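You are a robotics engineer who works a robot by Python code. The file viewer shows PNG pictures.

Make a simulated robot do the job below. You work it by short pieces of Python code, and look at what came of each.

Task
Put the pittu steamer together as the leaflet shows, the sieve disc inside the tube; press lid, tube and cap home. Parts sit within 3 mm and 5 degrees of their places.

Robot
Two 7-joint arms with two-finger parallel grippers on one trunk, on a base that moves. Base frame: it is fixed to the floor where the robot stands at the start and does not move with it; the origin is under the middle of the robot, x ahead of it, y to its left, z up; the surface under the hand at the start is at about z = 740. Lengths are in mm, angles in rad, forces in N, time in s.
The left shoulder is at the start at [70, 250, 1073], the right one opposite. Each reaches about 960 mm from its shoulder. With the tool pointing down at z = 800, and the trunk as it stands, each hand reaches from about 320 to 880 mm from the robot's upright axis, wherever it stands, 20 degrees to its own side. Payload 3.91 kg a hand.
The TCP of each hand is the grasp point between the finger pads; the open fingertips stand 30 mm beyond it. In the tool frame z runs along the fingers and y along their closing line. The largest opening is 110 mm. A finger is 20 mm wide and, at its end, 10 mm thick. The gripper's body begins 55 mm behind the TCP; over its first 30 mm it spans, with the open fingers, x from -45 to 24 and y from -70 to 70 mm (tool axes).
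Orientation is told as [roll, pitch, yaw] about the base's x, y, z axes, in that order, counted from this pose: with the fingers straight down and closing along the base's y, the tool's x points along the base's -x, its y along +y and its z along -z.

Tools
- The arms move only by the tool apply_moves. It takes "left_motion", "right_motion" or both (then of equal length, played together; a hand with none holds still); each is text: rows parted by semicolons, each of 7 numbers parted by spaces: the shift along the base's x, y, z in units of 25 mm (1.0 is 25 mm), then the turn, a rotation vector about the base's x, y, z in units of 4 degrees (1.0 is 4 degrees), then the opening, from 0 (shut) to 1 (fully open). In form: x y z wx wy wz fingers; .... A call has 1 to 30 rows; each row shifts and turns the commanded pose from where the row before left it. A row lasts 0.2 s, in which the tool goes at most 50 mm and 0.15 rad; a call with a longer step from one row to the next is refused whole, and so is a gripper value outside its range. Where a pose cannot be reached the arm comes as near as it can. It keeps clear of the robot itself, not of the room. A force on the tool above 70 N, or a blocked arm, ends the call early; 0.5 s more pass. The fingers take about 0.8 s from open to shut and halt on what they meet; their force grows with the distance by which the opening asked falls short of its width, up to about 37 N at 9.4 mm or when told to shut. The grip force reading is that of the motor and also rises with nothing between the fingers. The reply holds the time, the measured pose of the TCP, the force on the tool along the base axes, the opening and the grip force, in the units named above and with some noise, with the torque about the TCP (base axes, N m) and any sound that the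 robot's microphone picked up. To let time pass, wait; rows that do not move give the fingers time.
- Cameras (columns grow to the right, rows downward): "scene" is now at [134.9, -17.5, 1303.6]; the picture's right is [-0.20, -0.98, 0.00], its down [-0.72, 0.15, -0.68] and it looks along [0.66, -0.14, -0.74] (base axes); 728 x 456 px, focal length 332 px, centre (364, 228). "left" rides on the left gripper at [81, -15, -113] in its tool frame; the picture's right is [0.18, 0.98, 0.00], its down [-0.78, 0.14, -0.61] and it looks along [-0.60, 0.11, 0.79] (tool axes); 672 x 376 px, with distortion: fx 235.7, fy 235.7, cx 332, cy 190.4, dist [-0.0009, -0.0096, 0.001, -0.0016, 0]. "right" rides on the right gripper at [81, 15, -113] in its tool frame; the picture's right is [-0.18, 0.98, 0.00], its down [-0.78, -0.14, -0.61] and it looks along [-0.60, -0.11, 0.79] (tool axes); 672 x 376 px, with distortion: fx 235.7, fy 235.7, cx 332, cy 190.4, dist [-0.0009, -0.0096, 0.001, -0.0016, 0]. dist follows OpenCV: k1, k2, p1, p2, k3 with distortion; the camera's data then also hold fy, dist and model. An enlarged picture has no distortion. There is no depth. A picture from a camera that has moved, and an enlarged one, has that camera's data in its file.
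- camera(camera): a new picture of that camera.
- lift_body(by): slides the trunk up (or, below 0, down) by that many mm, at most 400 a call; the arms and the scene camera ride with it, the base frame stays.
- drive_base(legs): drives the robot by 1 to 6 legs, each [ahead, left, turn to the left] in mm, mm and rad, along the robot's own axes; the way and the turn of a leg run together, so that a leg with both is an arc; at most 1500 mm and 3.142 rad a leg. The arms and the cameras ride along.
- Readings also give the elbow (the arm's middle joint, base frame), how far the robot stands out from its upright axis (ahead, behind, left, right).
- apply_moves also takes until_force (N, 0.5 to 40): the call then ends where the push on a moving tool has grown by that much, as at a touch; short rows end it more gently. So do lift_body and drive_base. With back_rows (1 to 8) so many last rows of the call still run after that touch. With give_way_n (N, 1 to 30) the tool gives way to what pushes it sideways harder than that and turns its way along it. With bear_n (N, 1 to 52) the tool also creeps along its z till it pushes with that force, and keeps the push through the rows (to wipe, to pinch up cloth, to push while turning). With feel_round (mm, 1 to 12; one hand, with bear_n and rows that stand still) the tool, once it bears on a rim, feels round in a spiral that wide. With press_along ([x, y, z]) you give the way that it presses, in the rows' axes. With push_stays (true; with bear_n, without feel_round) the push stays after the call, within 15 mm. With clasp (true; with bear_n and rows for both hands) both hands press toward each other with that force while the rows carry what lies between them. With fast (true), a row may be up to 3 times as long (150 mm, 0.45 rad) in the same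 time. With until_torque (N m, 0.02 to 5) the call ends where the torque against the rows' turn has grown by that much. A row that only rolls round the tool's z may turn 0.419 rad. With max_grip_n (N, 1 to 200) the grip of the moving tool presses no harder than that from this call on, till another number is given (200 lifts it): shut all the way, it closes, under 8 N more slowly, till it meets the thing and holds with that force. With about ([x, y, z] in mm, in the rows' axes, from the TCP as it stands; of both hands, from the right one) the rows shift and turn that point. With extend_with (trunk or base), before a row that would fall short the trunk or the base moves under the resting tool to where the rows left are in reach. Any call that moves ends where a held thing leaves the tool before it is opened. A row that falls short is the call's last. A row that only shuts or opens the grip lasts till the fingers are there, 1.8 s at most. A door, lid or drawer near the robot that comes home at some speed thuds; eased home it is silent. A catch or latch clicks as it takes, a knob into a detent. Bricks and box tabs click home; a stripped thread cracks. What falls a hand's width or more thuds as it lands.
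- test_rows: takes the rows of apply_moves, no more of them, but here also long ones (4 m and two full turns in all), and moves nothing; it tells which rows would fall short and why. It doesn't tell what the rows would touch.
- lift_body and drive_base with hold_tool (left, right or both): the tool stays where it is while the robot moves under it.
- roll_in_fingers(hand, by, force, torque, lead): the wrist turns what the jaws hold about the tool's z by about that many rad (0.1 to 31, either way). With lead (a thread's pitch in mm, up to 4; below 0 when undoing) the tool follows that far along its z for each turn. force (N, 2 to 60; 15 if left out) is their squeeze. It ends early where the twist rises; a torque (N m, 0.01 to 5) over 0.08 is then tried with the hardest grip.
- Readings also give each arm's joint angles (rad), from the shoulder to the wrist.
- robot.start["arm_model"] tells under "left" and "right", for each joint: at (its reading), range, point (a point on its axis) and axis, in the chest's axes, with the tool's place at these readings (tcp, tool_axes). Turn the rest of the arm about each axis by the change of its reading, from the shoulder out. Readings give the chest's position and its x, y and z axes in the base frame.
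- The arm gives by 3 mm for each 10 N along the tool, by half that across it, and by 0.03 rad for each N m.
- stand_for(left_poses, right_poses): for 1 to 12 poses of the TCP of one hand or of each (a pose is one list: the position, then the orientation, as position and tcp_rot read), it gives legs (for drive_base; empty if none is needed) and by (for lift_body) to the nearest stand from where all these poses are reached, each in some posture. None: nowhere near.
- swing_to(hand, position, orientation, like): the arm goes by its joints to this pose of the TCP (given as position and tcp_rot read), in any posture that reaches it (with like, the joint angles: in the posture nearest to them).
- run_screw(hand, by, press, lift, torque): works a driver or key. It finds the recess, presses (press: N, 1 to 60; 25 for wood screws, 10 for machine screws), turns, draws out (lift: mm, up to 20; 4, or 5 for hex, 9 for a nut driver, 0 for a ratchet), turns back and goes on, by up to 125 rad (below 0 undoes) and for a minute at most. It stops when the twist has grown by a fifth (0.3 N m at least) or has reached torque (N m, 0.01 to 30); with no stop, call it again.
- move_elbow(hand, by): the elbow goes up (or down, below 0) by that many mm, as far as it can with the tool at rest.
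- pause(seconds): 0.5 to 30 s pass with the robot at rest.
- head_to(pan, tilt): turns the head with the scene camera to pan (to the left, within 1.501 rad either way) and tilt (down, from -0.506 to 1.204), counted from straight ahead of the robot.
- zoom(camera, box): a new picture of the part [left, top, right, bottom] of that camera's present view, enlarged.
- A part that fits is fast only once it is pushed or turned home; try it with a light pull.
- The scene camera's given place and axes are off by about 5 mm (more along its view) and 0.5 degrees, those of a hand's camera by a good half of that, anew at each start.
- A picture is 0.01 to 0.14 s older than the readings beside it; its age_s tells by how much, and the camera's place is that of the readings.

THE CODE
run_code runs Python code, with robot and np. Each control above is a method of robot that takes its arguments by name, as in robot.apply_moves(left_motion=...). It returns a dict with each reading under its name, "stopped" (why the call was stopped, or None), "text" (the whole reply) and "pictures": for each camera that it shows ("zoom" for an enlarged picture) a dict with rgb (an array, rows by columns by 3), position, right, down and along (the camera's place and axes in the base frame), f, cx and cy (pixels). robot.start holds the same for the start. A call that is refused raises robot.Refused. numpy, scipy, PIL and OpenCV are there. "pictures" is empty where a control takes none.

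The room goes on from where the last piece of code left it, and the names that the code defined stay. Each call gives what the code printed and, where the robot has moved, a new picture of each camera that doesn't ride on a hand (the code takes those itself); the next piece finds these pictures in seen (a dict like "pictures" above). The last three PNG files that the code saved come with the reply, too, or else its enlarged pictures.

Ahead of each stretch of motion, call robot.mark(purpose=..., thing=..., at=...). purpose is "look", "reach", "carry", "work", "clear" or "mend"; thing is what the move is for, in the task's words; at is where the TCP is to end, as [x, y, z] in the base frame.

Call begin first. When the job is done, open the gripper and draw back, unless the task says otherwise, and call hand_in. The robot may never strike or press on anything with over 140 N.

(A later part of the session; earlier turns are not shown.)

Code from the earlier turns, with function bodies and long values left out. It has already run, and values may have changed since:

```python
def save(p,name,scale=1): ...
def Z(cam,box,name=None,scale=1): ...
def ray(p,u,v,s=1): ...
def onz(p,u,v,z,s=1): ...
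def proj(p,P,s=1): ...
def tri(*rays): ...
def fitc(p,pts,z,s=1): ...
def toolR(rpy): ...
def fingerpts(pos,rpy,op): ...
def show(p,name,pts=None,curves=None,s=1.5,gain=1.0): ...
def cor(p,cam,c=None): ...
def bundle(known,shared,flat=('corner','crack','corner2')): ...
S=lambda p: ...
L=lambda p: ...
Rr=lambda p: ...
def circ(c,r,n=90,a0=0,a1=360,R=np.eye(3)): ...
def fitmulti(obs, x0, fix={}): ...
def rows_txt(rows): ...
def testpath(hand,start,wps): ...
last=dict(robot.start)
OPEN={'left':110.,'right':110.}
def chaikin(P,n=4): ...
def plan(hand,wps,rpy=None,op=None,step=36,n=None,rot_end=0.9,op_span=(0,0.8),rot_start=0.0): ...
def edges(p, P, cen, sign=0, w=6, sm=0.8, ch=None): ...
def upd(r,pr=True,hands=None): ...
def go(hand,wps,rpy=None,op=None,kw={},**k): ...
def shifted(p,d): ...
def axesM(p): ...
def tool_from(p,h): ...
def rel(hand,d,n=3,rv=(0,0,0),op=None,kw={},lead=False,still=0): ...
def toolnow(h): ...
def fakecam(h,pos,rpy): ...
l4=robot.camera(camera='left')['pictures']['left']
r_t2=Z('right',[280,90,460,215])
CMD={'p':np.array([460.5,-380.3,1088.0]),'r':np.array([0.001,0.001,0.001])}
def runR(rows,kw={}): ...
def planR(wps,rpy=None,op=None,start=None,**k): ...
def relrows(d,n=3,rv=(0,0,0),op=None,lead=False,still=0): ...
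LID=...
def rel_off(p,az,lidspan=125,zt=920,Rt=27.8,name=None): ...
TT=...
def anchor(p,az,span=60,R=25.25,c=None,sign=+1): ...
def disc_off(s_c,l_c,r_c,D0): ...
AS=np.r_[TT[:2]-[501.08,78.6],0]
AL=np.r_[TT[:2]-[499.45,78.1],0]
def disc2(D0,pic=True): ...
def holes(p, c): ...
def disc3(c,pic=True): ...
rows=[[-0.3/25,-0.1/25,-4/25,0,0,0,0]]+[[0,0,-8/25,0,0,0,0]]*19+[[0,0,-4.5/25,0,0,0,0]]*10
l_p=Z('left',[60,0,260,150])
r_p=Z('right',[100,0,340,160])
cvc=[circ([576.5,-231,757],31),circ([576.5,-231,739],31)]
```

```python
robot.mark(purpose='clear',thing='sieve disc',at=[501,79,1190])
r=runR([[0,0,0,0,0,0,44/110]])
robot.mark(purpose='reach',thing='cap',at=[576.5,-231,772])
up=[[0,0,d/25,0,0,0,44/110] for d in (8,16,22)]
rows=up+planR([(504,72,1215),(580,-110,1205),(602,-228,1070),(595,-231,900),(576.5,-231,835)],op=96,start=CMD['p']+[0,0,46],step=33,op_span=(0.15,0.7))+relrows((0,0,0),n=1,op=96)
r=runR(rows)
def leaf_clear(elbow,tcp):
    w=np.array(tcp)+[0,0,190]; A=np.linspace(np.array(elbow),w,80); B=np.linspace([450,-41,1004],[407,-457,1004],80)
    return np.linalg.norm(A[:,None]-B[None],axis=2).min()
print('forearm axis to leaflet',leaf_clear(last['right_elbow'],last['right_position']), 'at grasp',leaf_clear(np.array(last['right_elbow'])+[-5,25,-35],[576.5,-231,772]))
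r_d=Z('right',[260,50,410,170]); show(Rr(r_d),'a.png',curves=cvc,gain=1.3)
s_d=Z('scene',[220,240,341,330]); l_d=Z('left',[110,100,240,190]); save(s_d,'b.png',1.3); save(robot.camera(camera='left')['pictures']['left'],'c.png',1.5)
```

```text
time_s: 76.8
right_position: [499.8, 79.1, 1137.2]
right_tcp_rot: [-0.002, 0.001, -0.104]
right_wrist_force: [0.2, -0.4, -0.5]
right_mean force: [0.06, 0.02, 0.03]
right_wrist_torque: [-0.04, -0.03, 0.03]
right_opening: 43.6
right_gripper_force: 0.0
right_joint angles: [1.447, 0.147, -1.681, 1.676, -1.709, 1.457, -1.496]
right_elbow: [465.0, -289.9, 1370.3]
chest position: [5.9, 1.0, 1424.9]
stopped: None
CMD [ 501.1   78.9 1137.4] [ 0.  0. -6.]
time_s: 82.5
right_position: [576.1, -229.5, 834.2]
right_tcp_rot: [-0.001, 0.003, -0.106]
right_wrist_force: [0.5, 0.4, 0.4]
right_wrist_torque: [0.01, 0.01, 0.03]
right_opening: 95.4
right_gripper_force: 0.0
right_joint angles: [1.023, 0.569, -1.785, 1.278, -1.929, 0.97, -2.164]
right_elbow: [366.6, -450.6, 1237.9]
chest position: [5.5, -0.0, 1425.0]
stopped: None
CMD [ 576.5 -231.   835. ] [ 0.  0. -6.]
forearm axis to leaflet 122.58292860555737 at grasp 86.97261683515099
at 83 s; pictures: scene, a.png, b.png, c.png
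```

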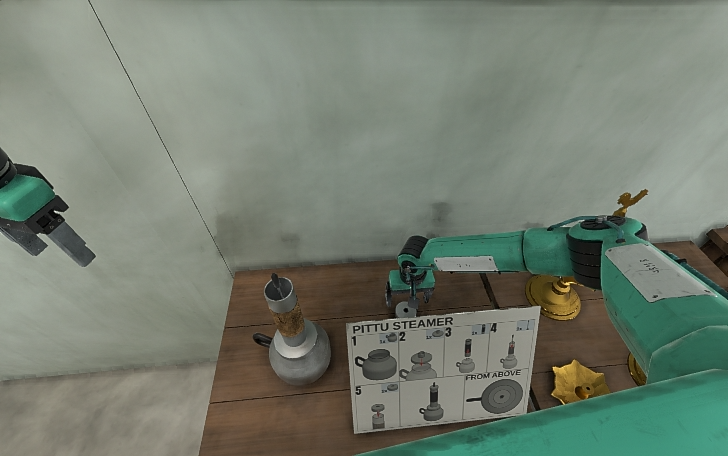

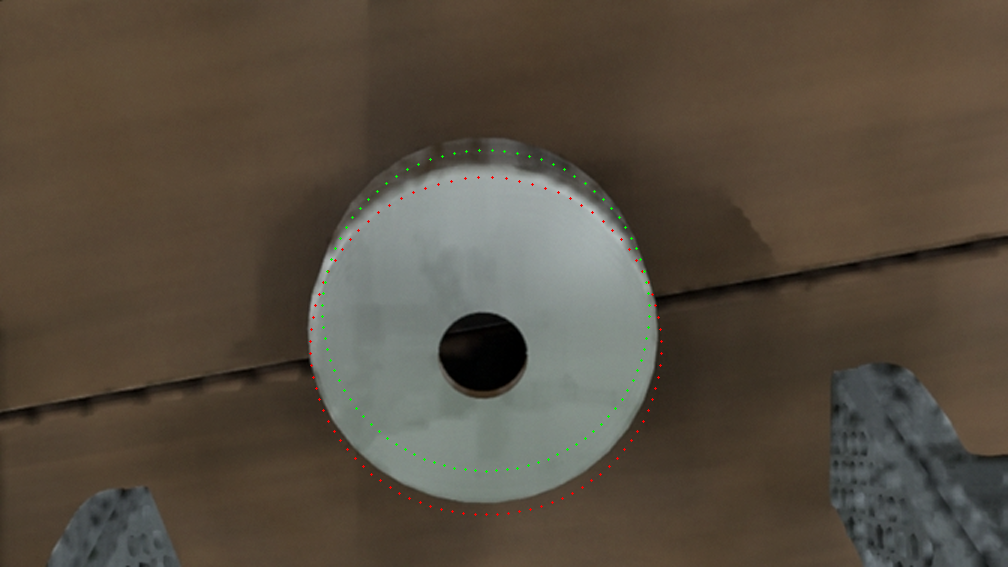

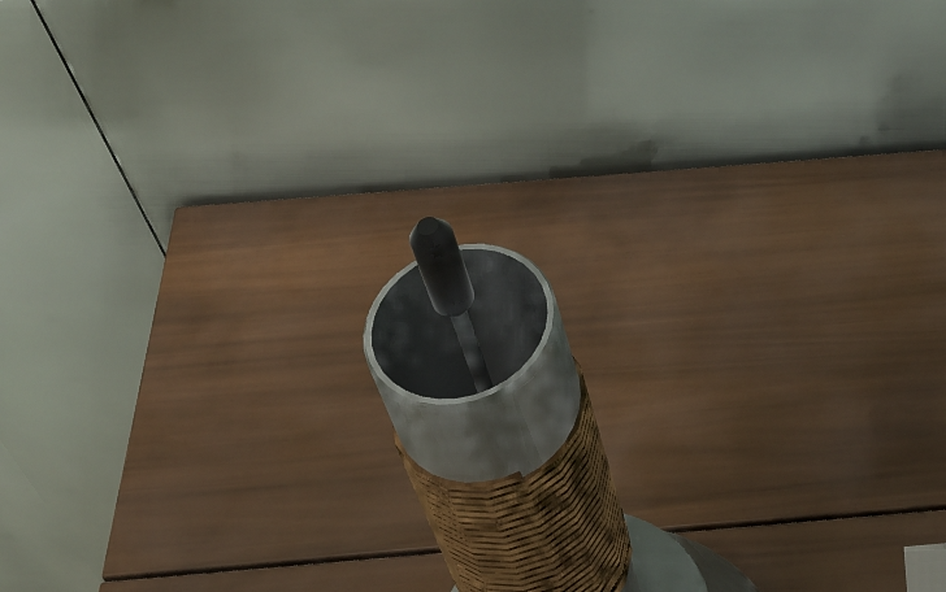

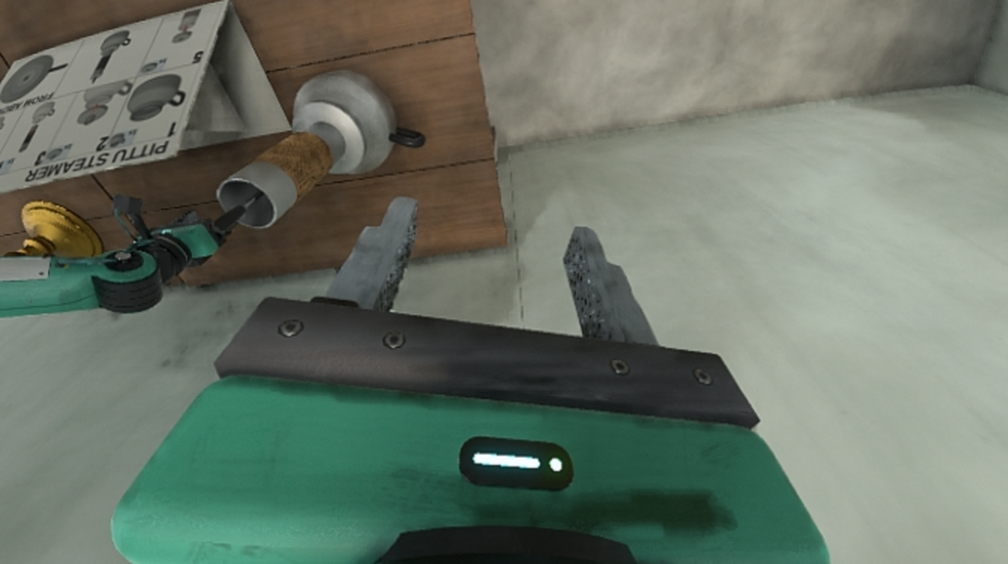

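```python
c=np.array([574.4,-231.3,757])
e1=edges(Rr(r_d),circ(c,31),c,-1,w=5,ch=[0,0,1]); c2=np.array([576.5,-231,756.5])
e2=edges(Rr(r_p),circ(c2,31),c2,-1,w=3,ch=[0,0,1]); e3=edges(Rr(r_t2),circ(c2,31,70,60,320),c2,-1,w=4,ch=[0,0,1])
xc,er=fitmulti([(Rr(r_d),e1,1),(Rr(r_p),e2,1),(Rr(r_t2),e3,1)],[*c,31]); print(xc,er)
xc1,er=fitmulti([(Rr(r_d),e1,1)],xc,fix={3:xc[3]}); print(xc1,er,tool_from(r_d,'right')[0])
tx,ty=(xc[:2]+xc1[:2])/2+[0.7,-1]
rows=planR([(tx,ty,820),(tx,ty,771.5)],n=8,op=84,op_span=(0.3,1))
r=runR(rows,dict(until_force=5))
print('forearm',leaf_clear(last['right_elbow'],last['right_position']))
r_d2=Z('right',[240,70,430,210]); e=edges(Rr(r_d2),circ(xc1[:3],xc[3]),xc[:3],-1,w=9,ch=[0,0,1])
x,er=fitmulti([(Rr(r_d2),e,1)],xc1,fix={3:xc[3]}); T,R=tool_from(r_d2,'right'); print(x,er,T,x[:3]-T)
show(Rr(r_d2),'a.png',curves=[circ(x[:3],x[3])],pts=fingerpts(T,last['right_tcp_rot'],84),gain=1.3)
```

```text
[ 574.89 -231.81  756.92   30.83] 0.36
[ 574.55 -230.99  755.79   30.83] 0.05 [ 577.36 -229.72  835.1 ]
time_s: 85.4
right_position: [573.4, -231.6, 772.1]
right_tcp_rot: [-0.004, -0.001, -0.104]
right_wrist_force: [0.4, -0.6, 0.0]
right_wrist_torque: [-0.03, 0.0, 0.04]
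right_opening: 83.9
right_gripper_force: 0.0
right_joint angles: [0.932, 0.48, -1.789, 1.079, -1.918, 0.876, -2.244]
right_elbow: [358.5, -417.9, 1200.0]
chest position: [5.4, 0.1, 1425.0]
stopped: None
CMD [ 575.42 -232.4   771.5 ] [ 0.  0. -6.]
forearm 83.6769664195663
[ 574.16 -230.64  755.71   30.83] 0.09 [ 574.21 -231.15  772.05] [ -0.05   0.51 -16.34]
at 85 s; pictures: scene, a.png
```

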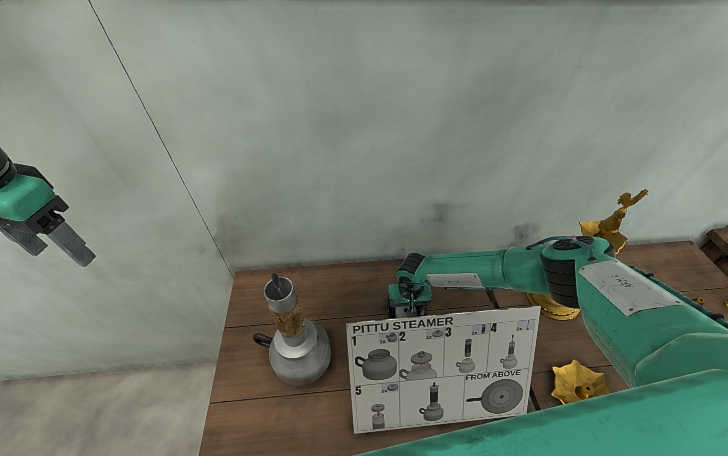

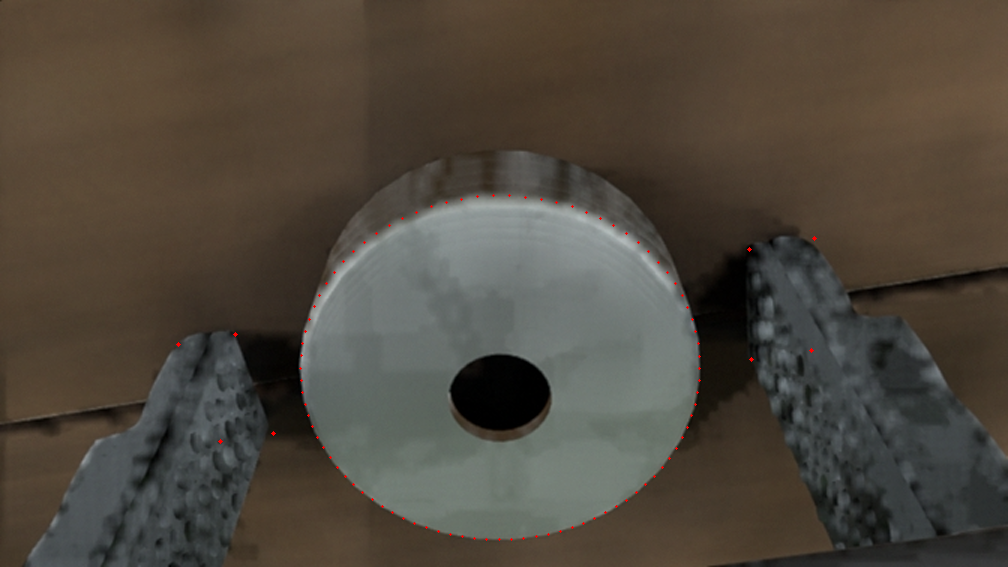

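```python
r=runR([[0,0,0,0,0,0,73/110],[0,0,0,0,0,0,65/110],[0,0,0,0,0,0,59/110],[0,0,0,0,0,0,0]])
if 56<last['right_opening']<64:
    robot.mark(purpose='carry',thing='cap',at=[501,79,1112])
    r=runR(planR([(578,-232,830),(600,-230,960),(600,-215,1130),(565,-70,1225),(505,68,1228),(501.2,79,1180)],step=33)+relrows((0,0,0),n=1))
    s_e=Z('scene',[220,235,341,325]); l_e=Z('left',[90,105,230,200]); r_e=Z('right',[250,45,420,200])
    CC=CMD['p']-[0,0,16.5]
    cve=[circ(TT,25.3),circ(CC,30.8),circ([*TT[:2],1143.5],3)]
    show(shifted(S(s_e),AS),'a.png',curves=cve,gain=1.3); show(shifted(L(l_e),AL),'b.png',curves=cve,gain=1.3); show(Rr(r_e),'c.png',curves=cve,gain=1.3)
```

```text
time_s: 86.9
right_position: [573.6, -231.9, 772.3]
right_tcp_rot: [-0.005, 0.005, -0.107]
right_wrist_force: [0.0, 0.2, -1.1]
right_mean force: [0.06, -0.12, 0.09]
right_wrist_torque: [-0.02, -0.02, 0.01]
right_opening: 60.8
right_gripper_force: 36.1
right_joint angles: [0.934, 0.478, -1.789, 1.077, -1.913, 0.881, -2.248]
right_elbow: [358.5, -417.9, 1200.0]
chest position: [5.5, -0.0, 1425.0]
stopped: None
CMD [ 575.42 -232.4   771.5 ] [ 0.  0. -6.]
time_s: 92.7
right_position: [500.8, 79.0, 1179.4]
right_tcp_rot: [0.001, 0.004, -0.106]
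right_wrist_force: [-0.8, 0.0, -0.7]
right_wrist_torque: [-0.04, 0.02, -0.02]
right_opening: 60.8
right_gripper_force: 36.8
right_joint angles: [1.497, 0.154, -1.627, 1.695, -1.653, 1.511, -1.491]
right_elbow: [466.8, -288.7, 1390.9]
chest position: [4.2, 2.6, 1424.5]
stopped: None
CMD [ 501.2   79.  1180. ] [ 0.  0. -6.]
at 93 s; pictures: scene, a.png, b.png, c.png
```

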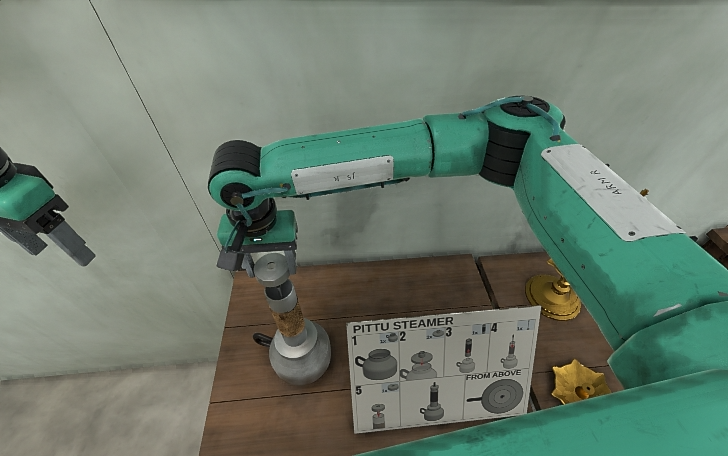

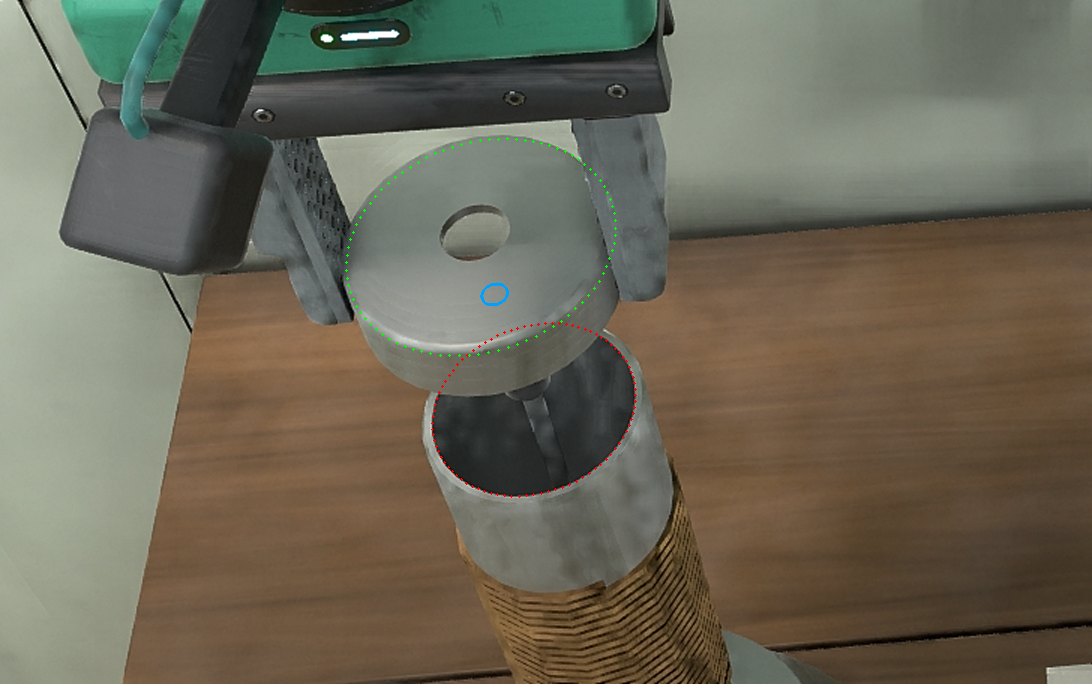

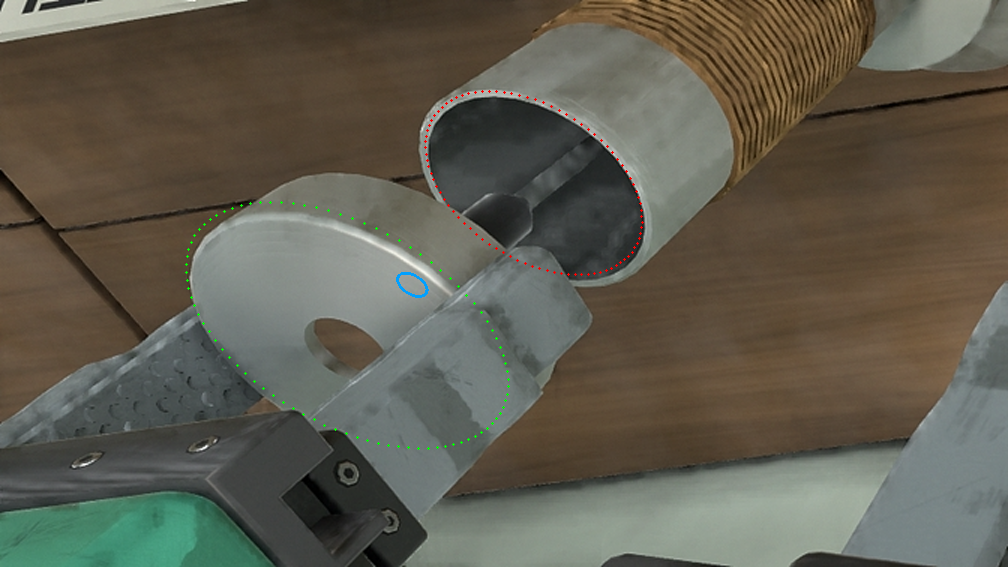

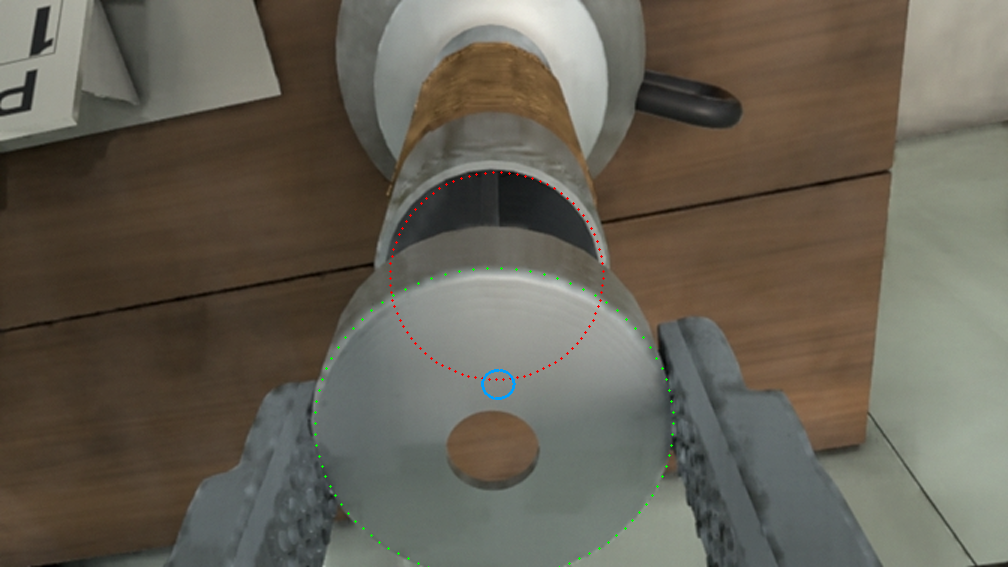

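```python
pa,pb=anchor(S(s_d),195,R=25.35),anchor(L(l_d),107,R=25.35)
print('rod top in scene',onz(pa,428,226,1143.5,1.3)); show(pb,'a.png',curves=cve[::2],gain=1.6)
ps=[anchor(S(s_e),195,R=25.35),anchor(L(l_e),107,R=25.35),anchor(Rr(r_e),170,span=55,R=25.35)]
print('hole',tri(ray(ps[0],475,232.5,1.5),ray(ps[2],492.5,450,1.5)))
x=np.array([501.3,79.5,1147,30.8])
for w in (7,3):
    obs=[(ps[0],edges(ps[0],circ(x[:3],x[3],50,135,255),x[:3],-1,w=w,ch=[0,0,1]),1),(ps[1],edges(ps[1],circ(x[:3],x[3],50,110,185),x[:3],-1,w=w,ch=[0,0,1]),1),(ps[2],edges(ps[2],circ(x[:3],x[3],50,110,220),x[:3],-1,w=w,ch=[0,0,1]),1)]
    x,er=fitmulti(obs,x)
print('cap bottom',x,er,'move by',TT-x[:3]); xcb=x
show(ps[0],'b.png',curves=[circ(x[:3],x[3])],s=1.2);show(ps[1],'c.png',curves=[circ(x[:3],x[3])],s=1.2)
```

```text
anchor [ 501.23   78.68 1093.     25.35] 0.01
anchor [ 500.34   79.07 1093.     25.35] 0.0
rod top in scene [ 500.03   79.17 1143.5 ]
anchor [ 501.12   78.73 1093.     25.35] 0.02
anchor [ 500.89   77.75 1093.     25.35] 0.01
anchor [ 499.96   79.11 1093.     25.35] 0.01
hole (array([ 501.73,   79.71, 1166.76]), [0.2, 0.2])
cap bottom [ 500.99   79.91 1146.87   30.67] 0.11 move by [ -0.19   0.09 -53.87]
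at 93 s; pictures: a.png, b.png, c.png
```

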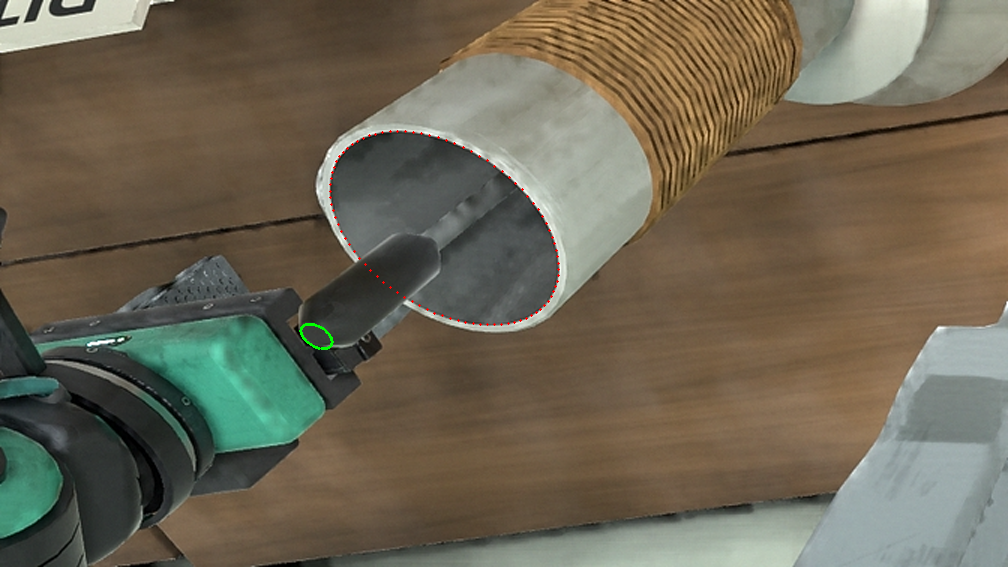

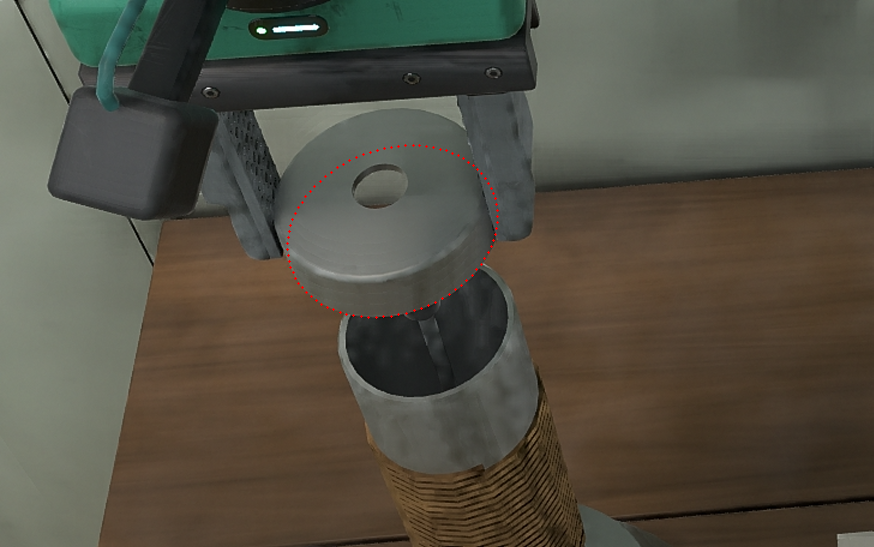

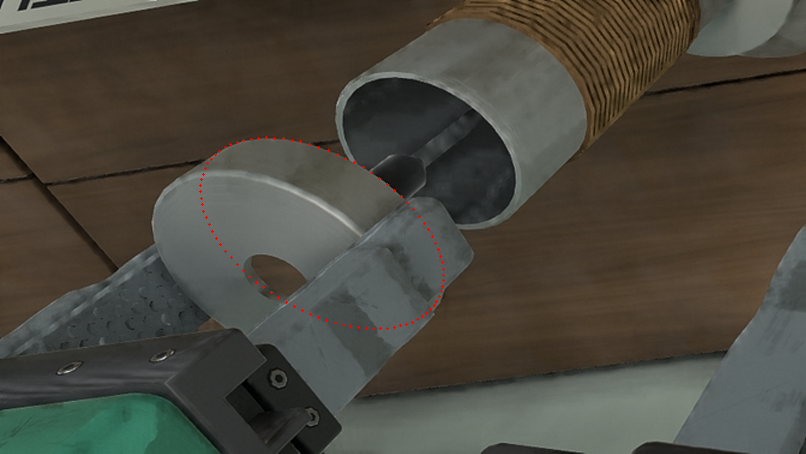

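```python
rows=[[-0.3/25,-0.1/25,-2/25,0,0,0,0]]+[[0,0,-3.5/25,0,0,0,0]]*20
r=runR(rows,dict(until_force=4.0))
save(Z('scene',[220,245,341,335]),'a.png',1.3); save(Z('left',[100,90,240,185]),'b.png',1.3); save(Z('right',[240,50,430,230]),'c.png',1.3)
```

```text
time_s: 97.6
right_position: [500.9, 79.3, 1111.2]
right_tcp_rot: [0.001, 0.005, -0.106]
right_wrist_force: [0.2, -0.2, -0.3]
right_wrist_torque: [0.02, -0.01, 0.0]
right_opening: 60.8
right_gripper_force: 36.9
right_joint angles: [1.408, 0.141, -1.702, 1.655, -1.745, 1.431, -1.501]
right_elbow: [461.2, -289.1, 1352.2]
chest position: [4.4, 2.5, 1424.5]
stopped in row 21 (right hand): the force on the tool changed by as much as was asked; the commanded pose now lies on the row's line, as far along as the tool got
stopped: stopped in row 21 (right hand): the force on the tool changed by as much as was asked; the commanded pose now lies on the row's line, as far along as the tool got
CMD [ 500.9   78.9 1111.2] [ 0.  0. -6.]
at 98 s; pictures: scene, a.png, b.png, c.png
```

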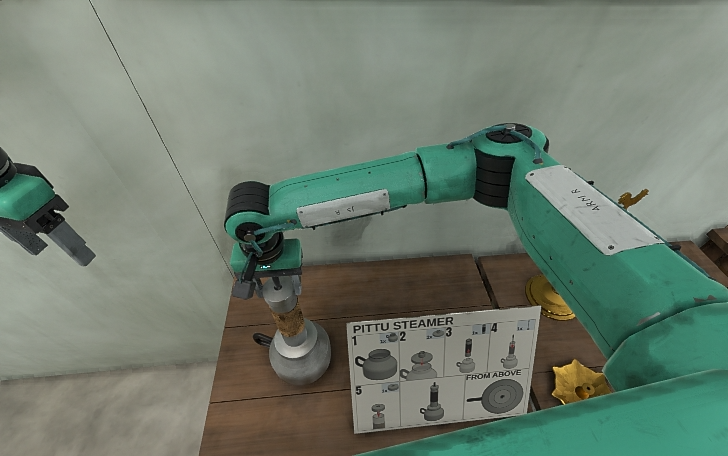

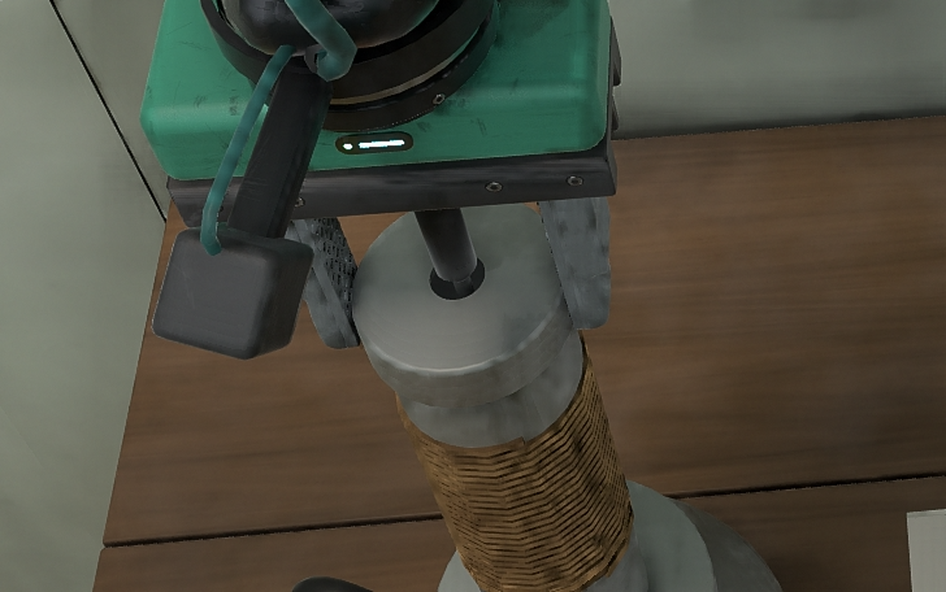

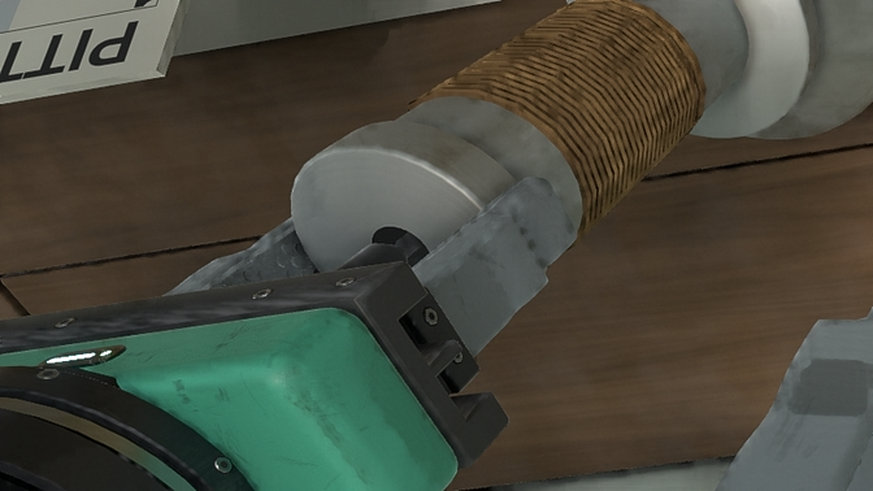

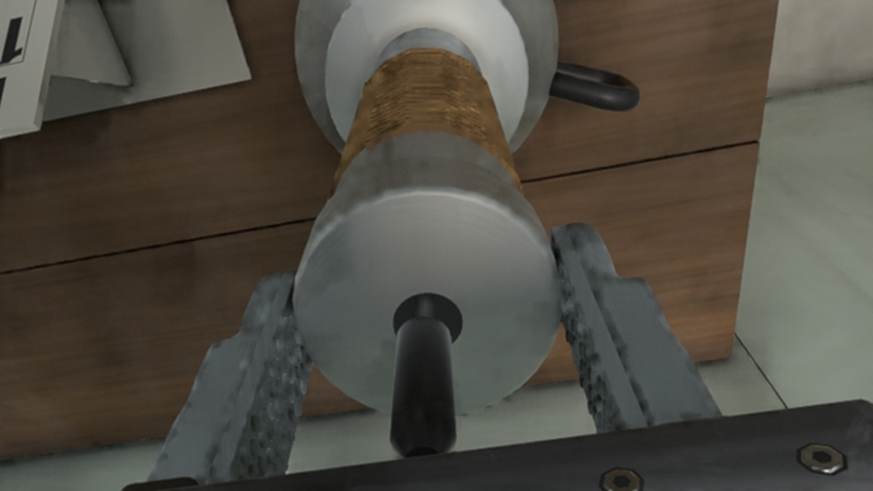

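```python
robot.mark(purpose='work',thing='cap',at=[501,79,1110])
r=runR(relrows((0,0,0),n=7),dict(bear_n=28))
if 'snap' in r['text'] or 'click' in r['text']:
    f=last['right_wrist_force'][2]
    r=runR(relrows((0,0,f*0.41+2.6),n=4,still=3))
save(Z('scene',[200,245,400,390]),'a.png',1.3); save(Z('right',[240,50,430,230]),'c.png',1.3)
```

```text
time_s: 99.2
right_position: [499.4, 79.0, 1109.6]
right_tcp_rot: [-0.001, 0.004, -0.104]
right_wrist_force: [-0.1, -1.8, 26.8]
right_mean force: [-0.05, -1.83, 22.63]
right_wrist_torque: [-0.21, 0.15, 0.01]
right_opening: 60.8
right_gripper_force: 36.1
right_joint angles: [1.405, 0.138, -1.703, 1.642, -1.747, 1.431, -1.508]
right_elbow: [464.1, -285.9, 1353.0]
chest position: [1.6, 1.9, 1424.8]
heard: snap
stopped: None
CMD [ 500.9   78.9 1111.2] [ 0.  0. -6.]
time_s: 100.7
right_position: [500.8, 79.1, 1110.1]
right_tcp_rot: [-0.001, 0.005, -0.106]
right_wrist_force: [0.0, 0.8, -7.1]
right_mean force: [-0.63, -0.22, -5.69]
right_wrist_torque: [-0.05, 0.04, 0.01]
right_opening: 60.8
right_gripper_force: 36.6
right_joint angles: [1.408, 0.141, -1.702, 1.651, -1.745, 1.431, -1.503]
right_elbow: [462.3, -287.8, 1355.8]
chest position: [5.5, 2.2, 1424.4]
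stopped: None
CMD [ 500.9    78.9  1124.79] [ 0.  0. -6.]
at 101 s; pictures: scene, a.png, c.png
```

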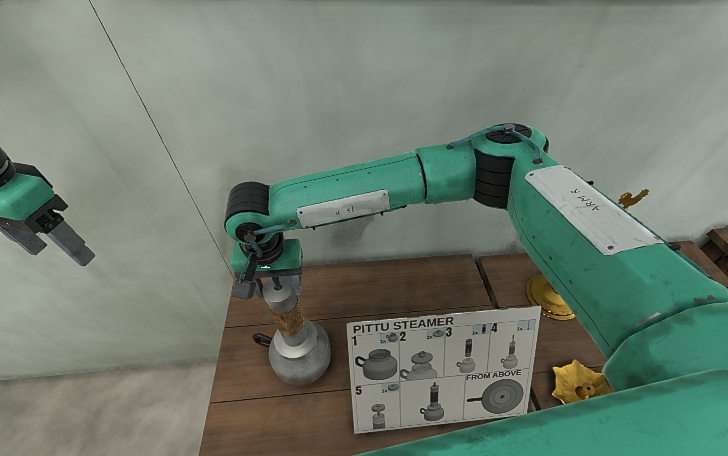

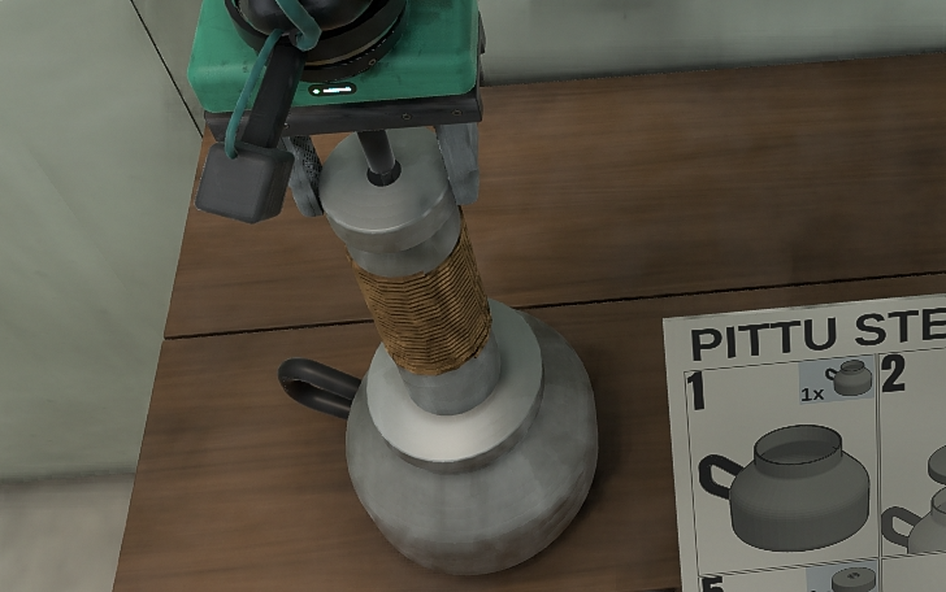

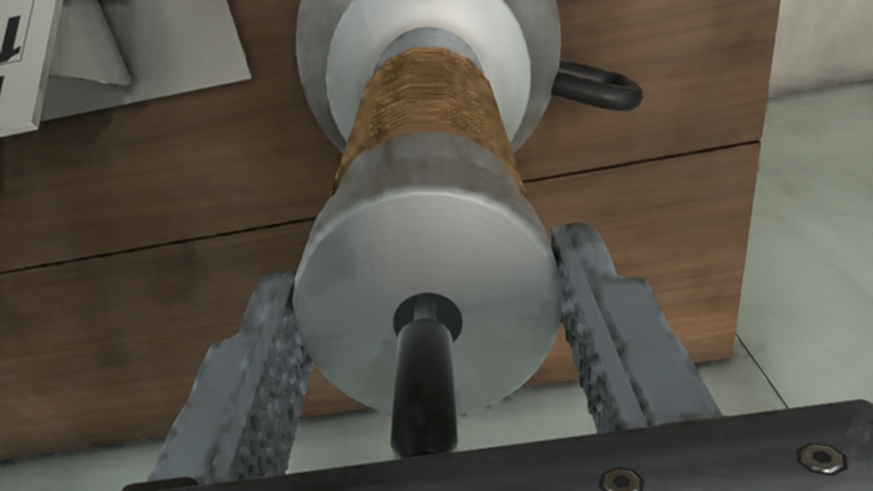

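```python
CMD['p'][2]=1113
robot.mark(purpose='clear',thing='cap',at=[495,-90,1260])
r=runR([[0,0,-2.6/25,0,0,0,0],[0,0,0,0,0,0,0],[0,0,0,0,0,0,96/110]])
up=[[0,0,d/25,0,0,0,o/110] for d,o in ((8,100),(16,105),(22,110),(26,110))]
OPEN['right']=110
r=runR(up+planR([(500,72,1235),(495,-90,1260)],start=CMD['p']+[0,0,72],step=33))
save(Z('scene',[195,250,405,395]),'a.png',1.4); save(Z('left',[110,35,320,180]),'b.png',1.4); save(robot.camera(camera='right')['pictures']['right'],'c.png',1.5)
```

```text
time_s: 101.6
right_position: [500.4, 79.0, 1109.7]
right_tcp_rot: [-0.001, 0.005, -0.106]
right_wrist_force: [-0.3, -0.1, 0.7]
right_mean force: [-0.23, 0.26, -0.52]
right_wrist_torque: [-0.01, -0.01, 0.01]
right_opening: 95.7
right_gripper_force: 0.1
right_joint angles: [1.407, 0.141, -1.703, 1.649, -1.745, 1.431, -1.503]
right_elbow: [465.3, -284.0, 1353.8]
chest position: [4.7, 2.5, 1424.8]
stopped: None
CMD [ 500.9   78.9 1110.4] [ 0.  0. -6.]
time_s: 104.6
right_position: [494.6, -88.3, 1258.3]
right_tcp_rot: [-0.001, 0.004, -0.104]
right_wrist_force: [-0.1, 0.1, 0.1]
right_wrist_torque: [0.01, 0.0, -0.01]
right_opening: 109.8
right_gripper_force: 0.0
right_joint angles: [1.59, 0.578, -1.522, 2.0, -1.532, 1.618, -1.614]
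right_elbow: [415.6, -454.1, 1429.4]
chest position: [4.8, 2.0, 1424.7]
stopped: None
CMD [ 495.  -90. 1260.] [ 0.  0. -6.]
at 105 s; pictures: scene, a.png, b.png, c.png
```

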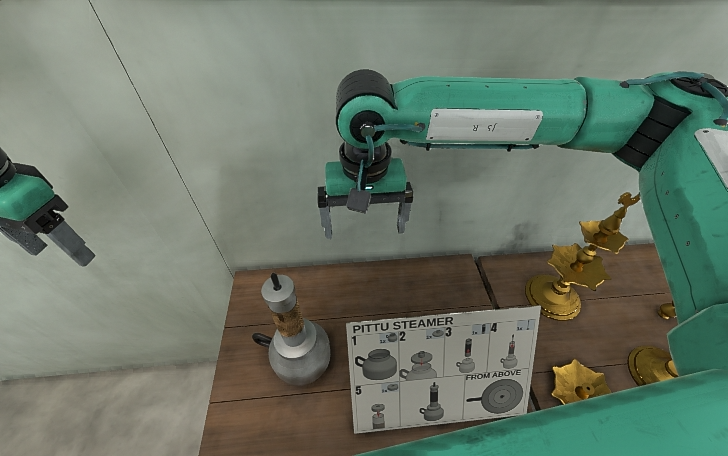

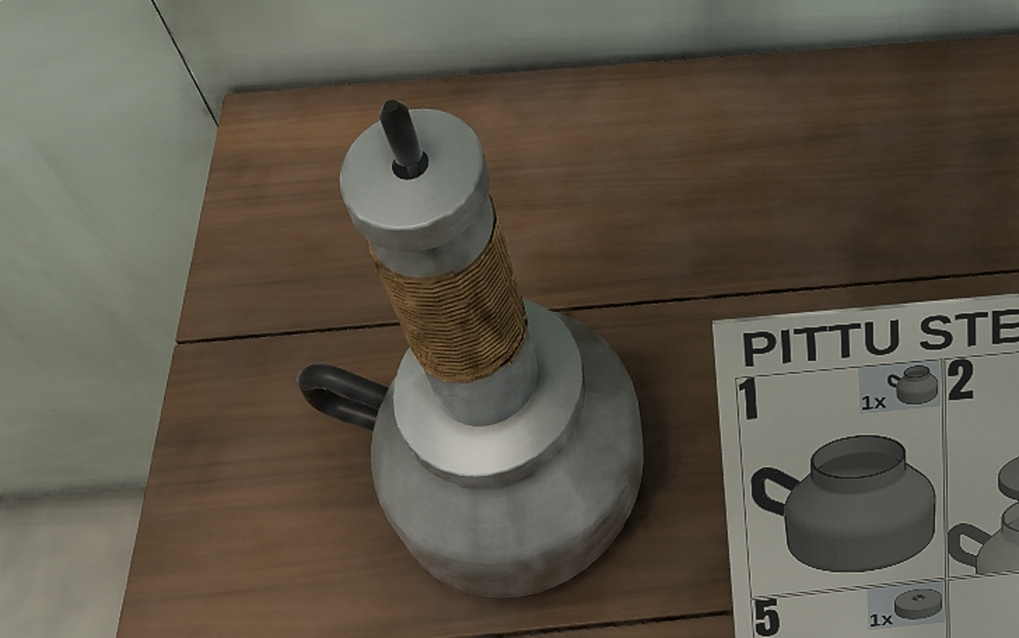

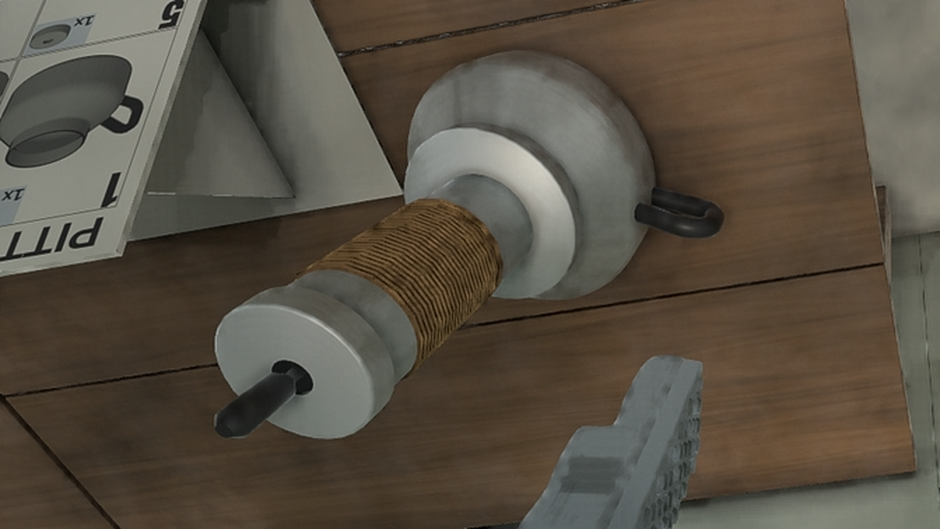

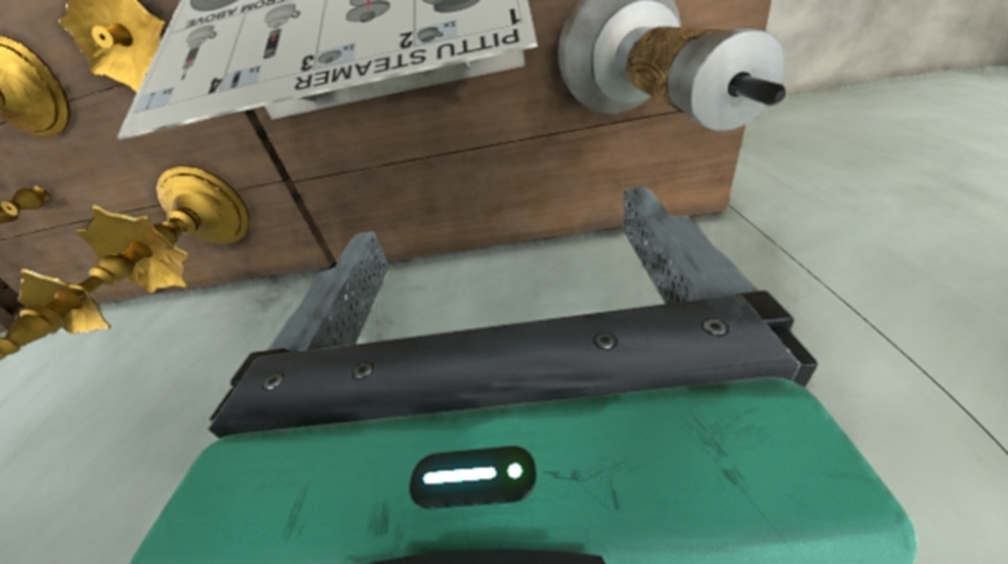

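```python
ps=[S(Z('scene',[205,262,375,368])),L(Z('left',[125,55,305,168])),Rr(Z('right',[360,0,540,100]))]
azs=(195,107,242); obs=[]; qs=[]
for p,az in zip(ps,azs):
    x=np.r_[LID,51.3]
    for w in (9,3):
        e=edges(p,circ(x[:3],51.3,80,az-110,az+110),x[:3],-1,w=w,ch=[0,0,1]); x,er=fitmulti([(p,e,1)],x,fix={2:875})
    print('lid',x,er); qs.append(shifted(p,np.r_[LID[:2]-x[:2],0]))
x=np.array([501,81,1094,30.7])
for w in (7,3):
    obs=[(q,edges(q,circ(x[:3],x[3]),x[:3],-1,w=w,ch=[0,0,1]),1) for q in qs]; x,er=fitmulti(obs,x)
print('cap',x,er,'offset from lid axis',x[:2]-LID[:2])
cvf=[circ(LID,51.3),circ([*LID[:2],884],27.8),circ(x[:3],x[3]),circ([*x[:2],1143.5],3)]
show(qs[0],'a.png',curves=cvf,s=1.3,gain=1.3); show(qs[1],'b.png',curves=cvf,s=1.3,gain=1.3)
save(Z('scene',[400,375,470,425]),'c.png',1.0)
```

```text
lid [501.76  80.09 875.    51.3 ] 0.11
lid [501.33  78.53 875.    51.26] 0.11
lid [500.17  79.79 875.    51.15] 0.13
cap [ 500.84   80.61 1094.9    30.74] 0.22 offset from lid axis [-0.16  0.11]
at 105 s; pictures: a.png, b.png, c.png
```

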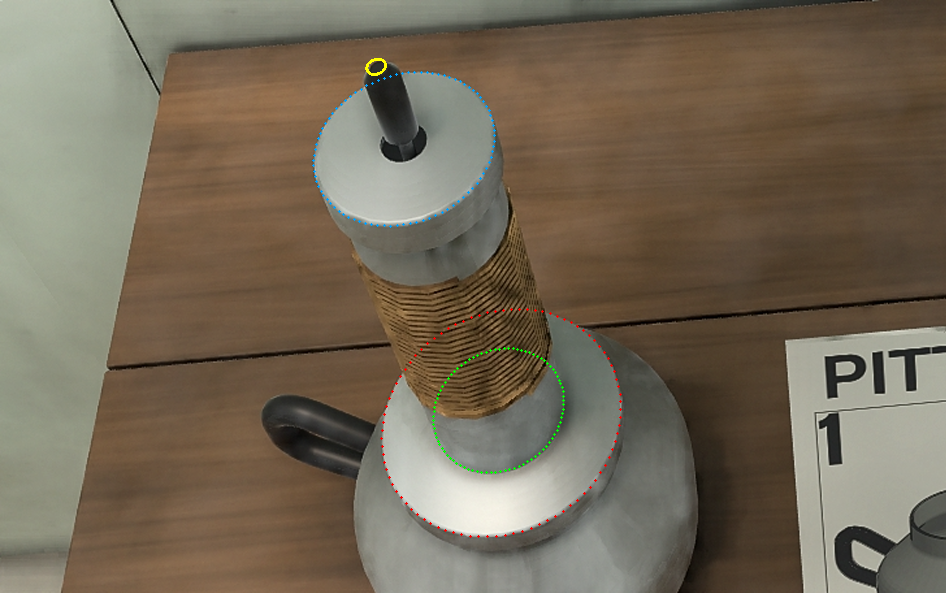

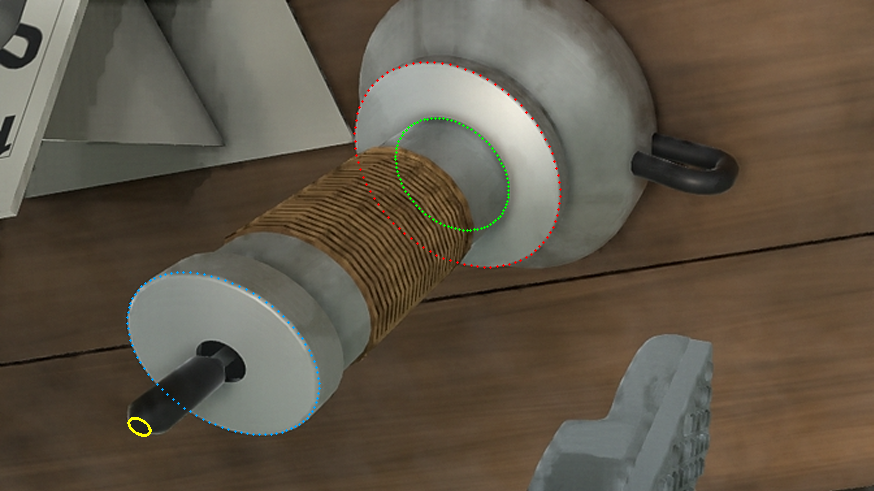

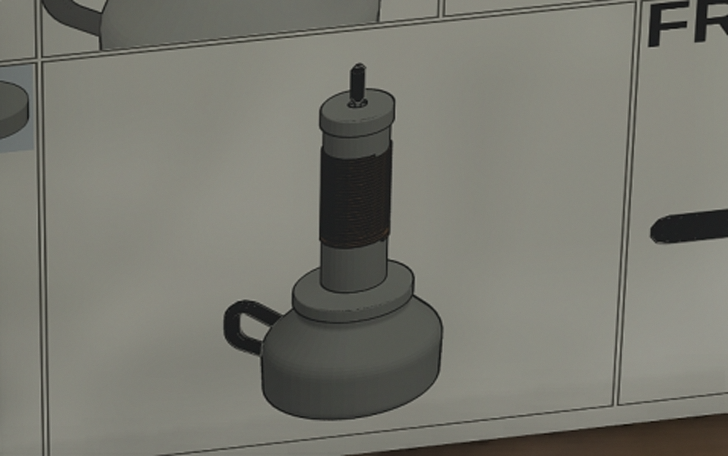

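Request:
hand_in()

```text
Handed in.
```

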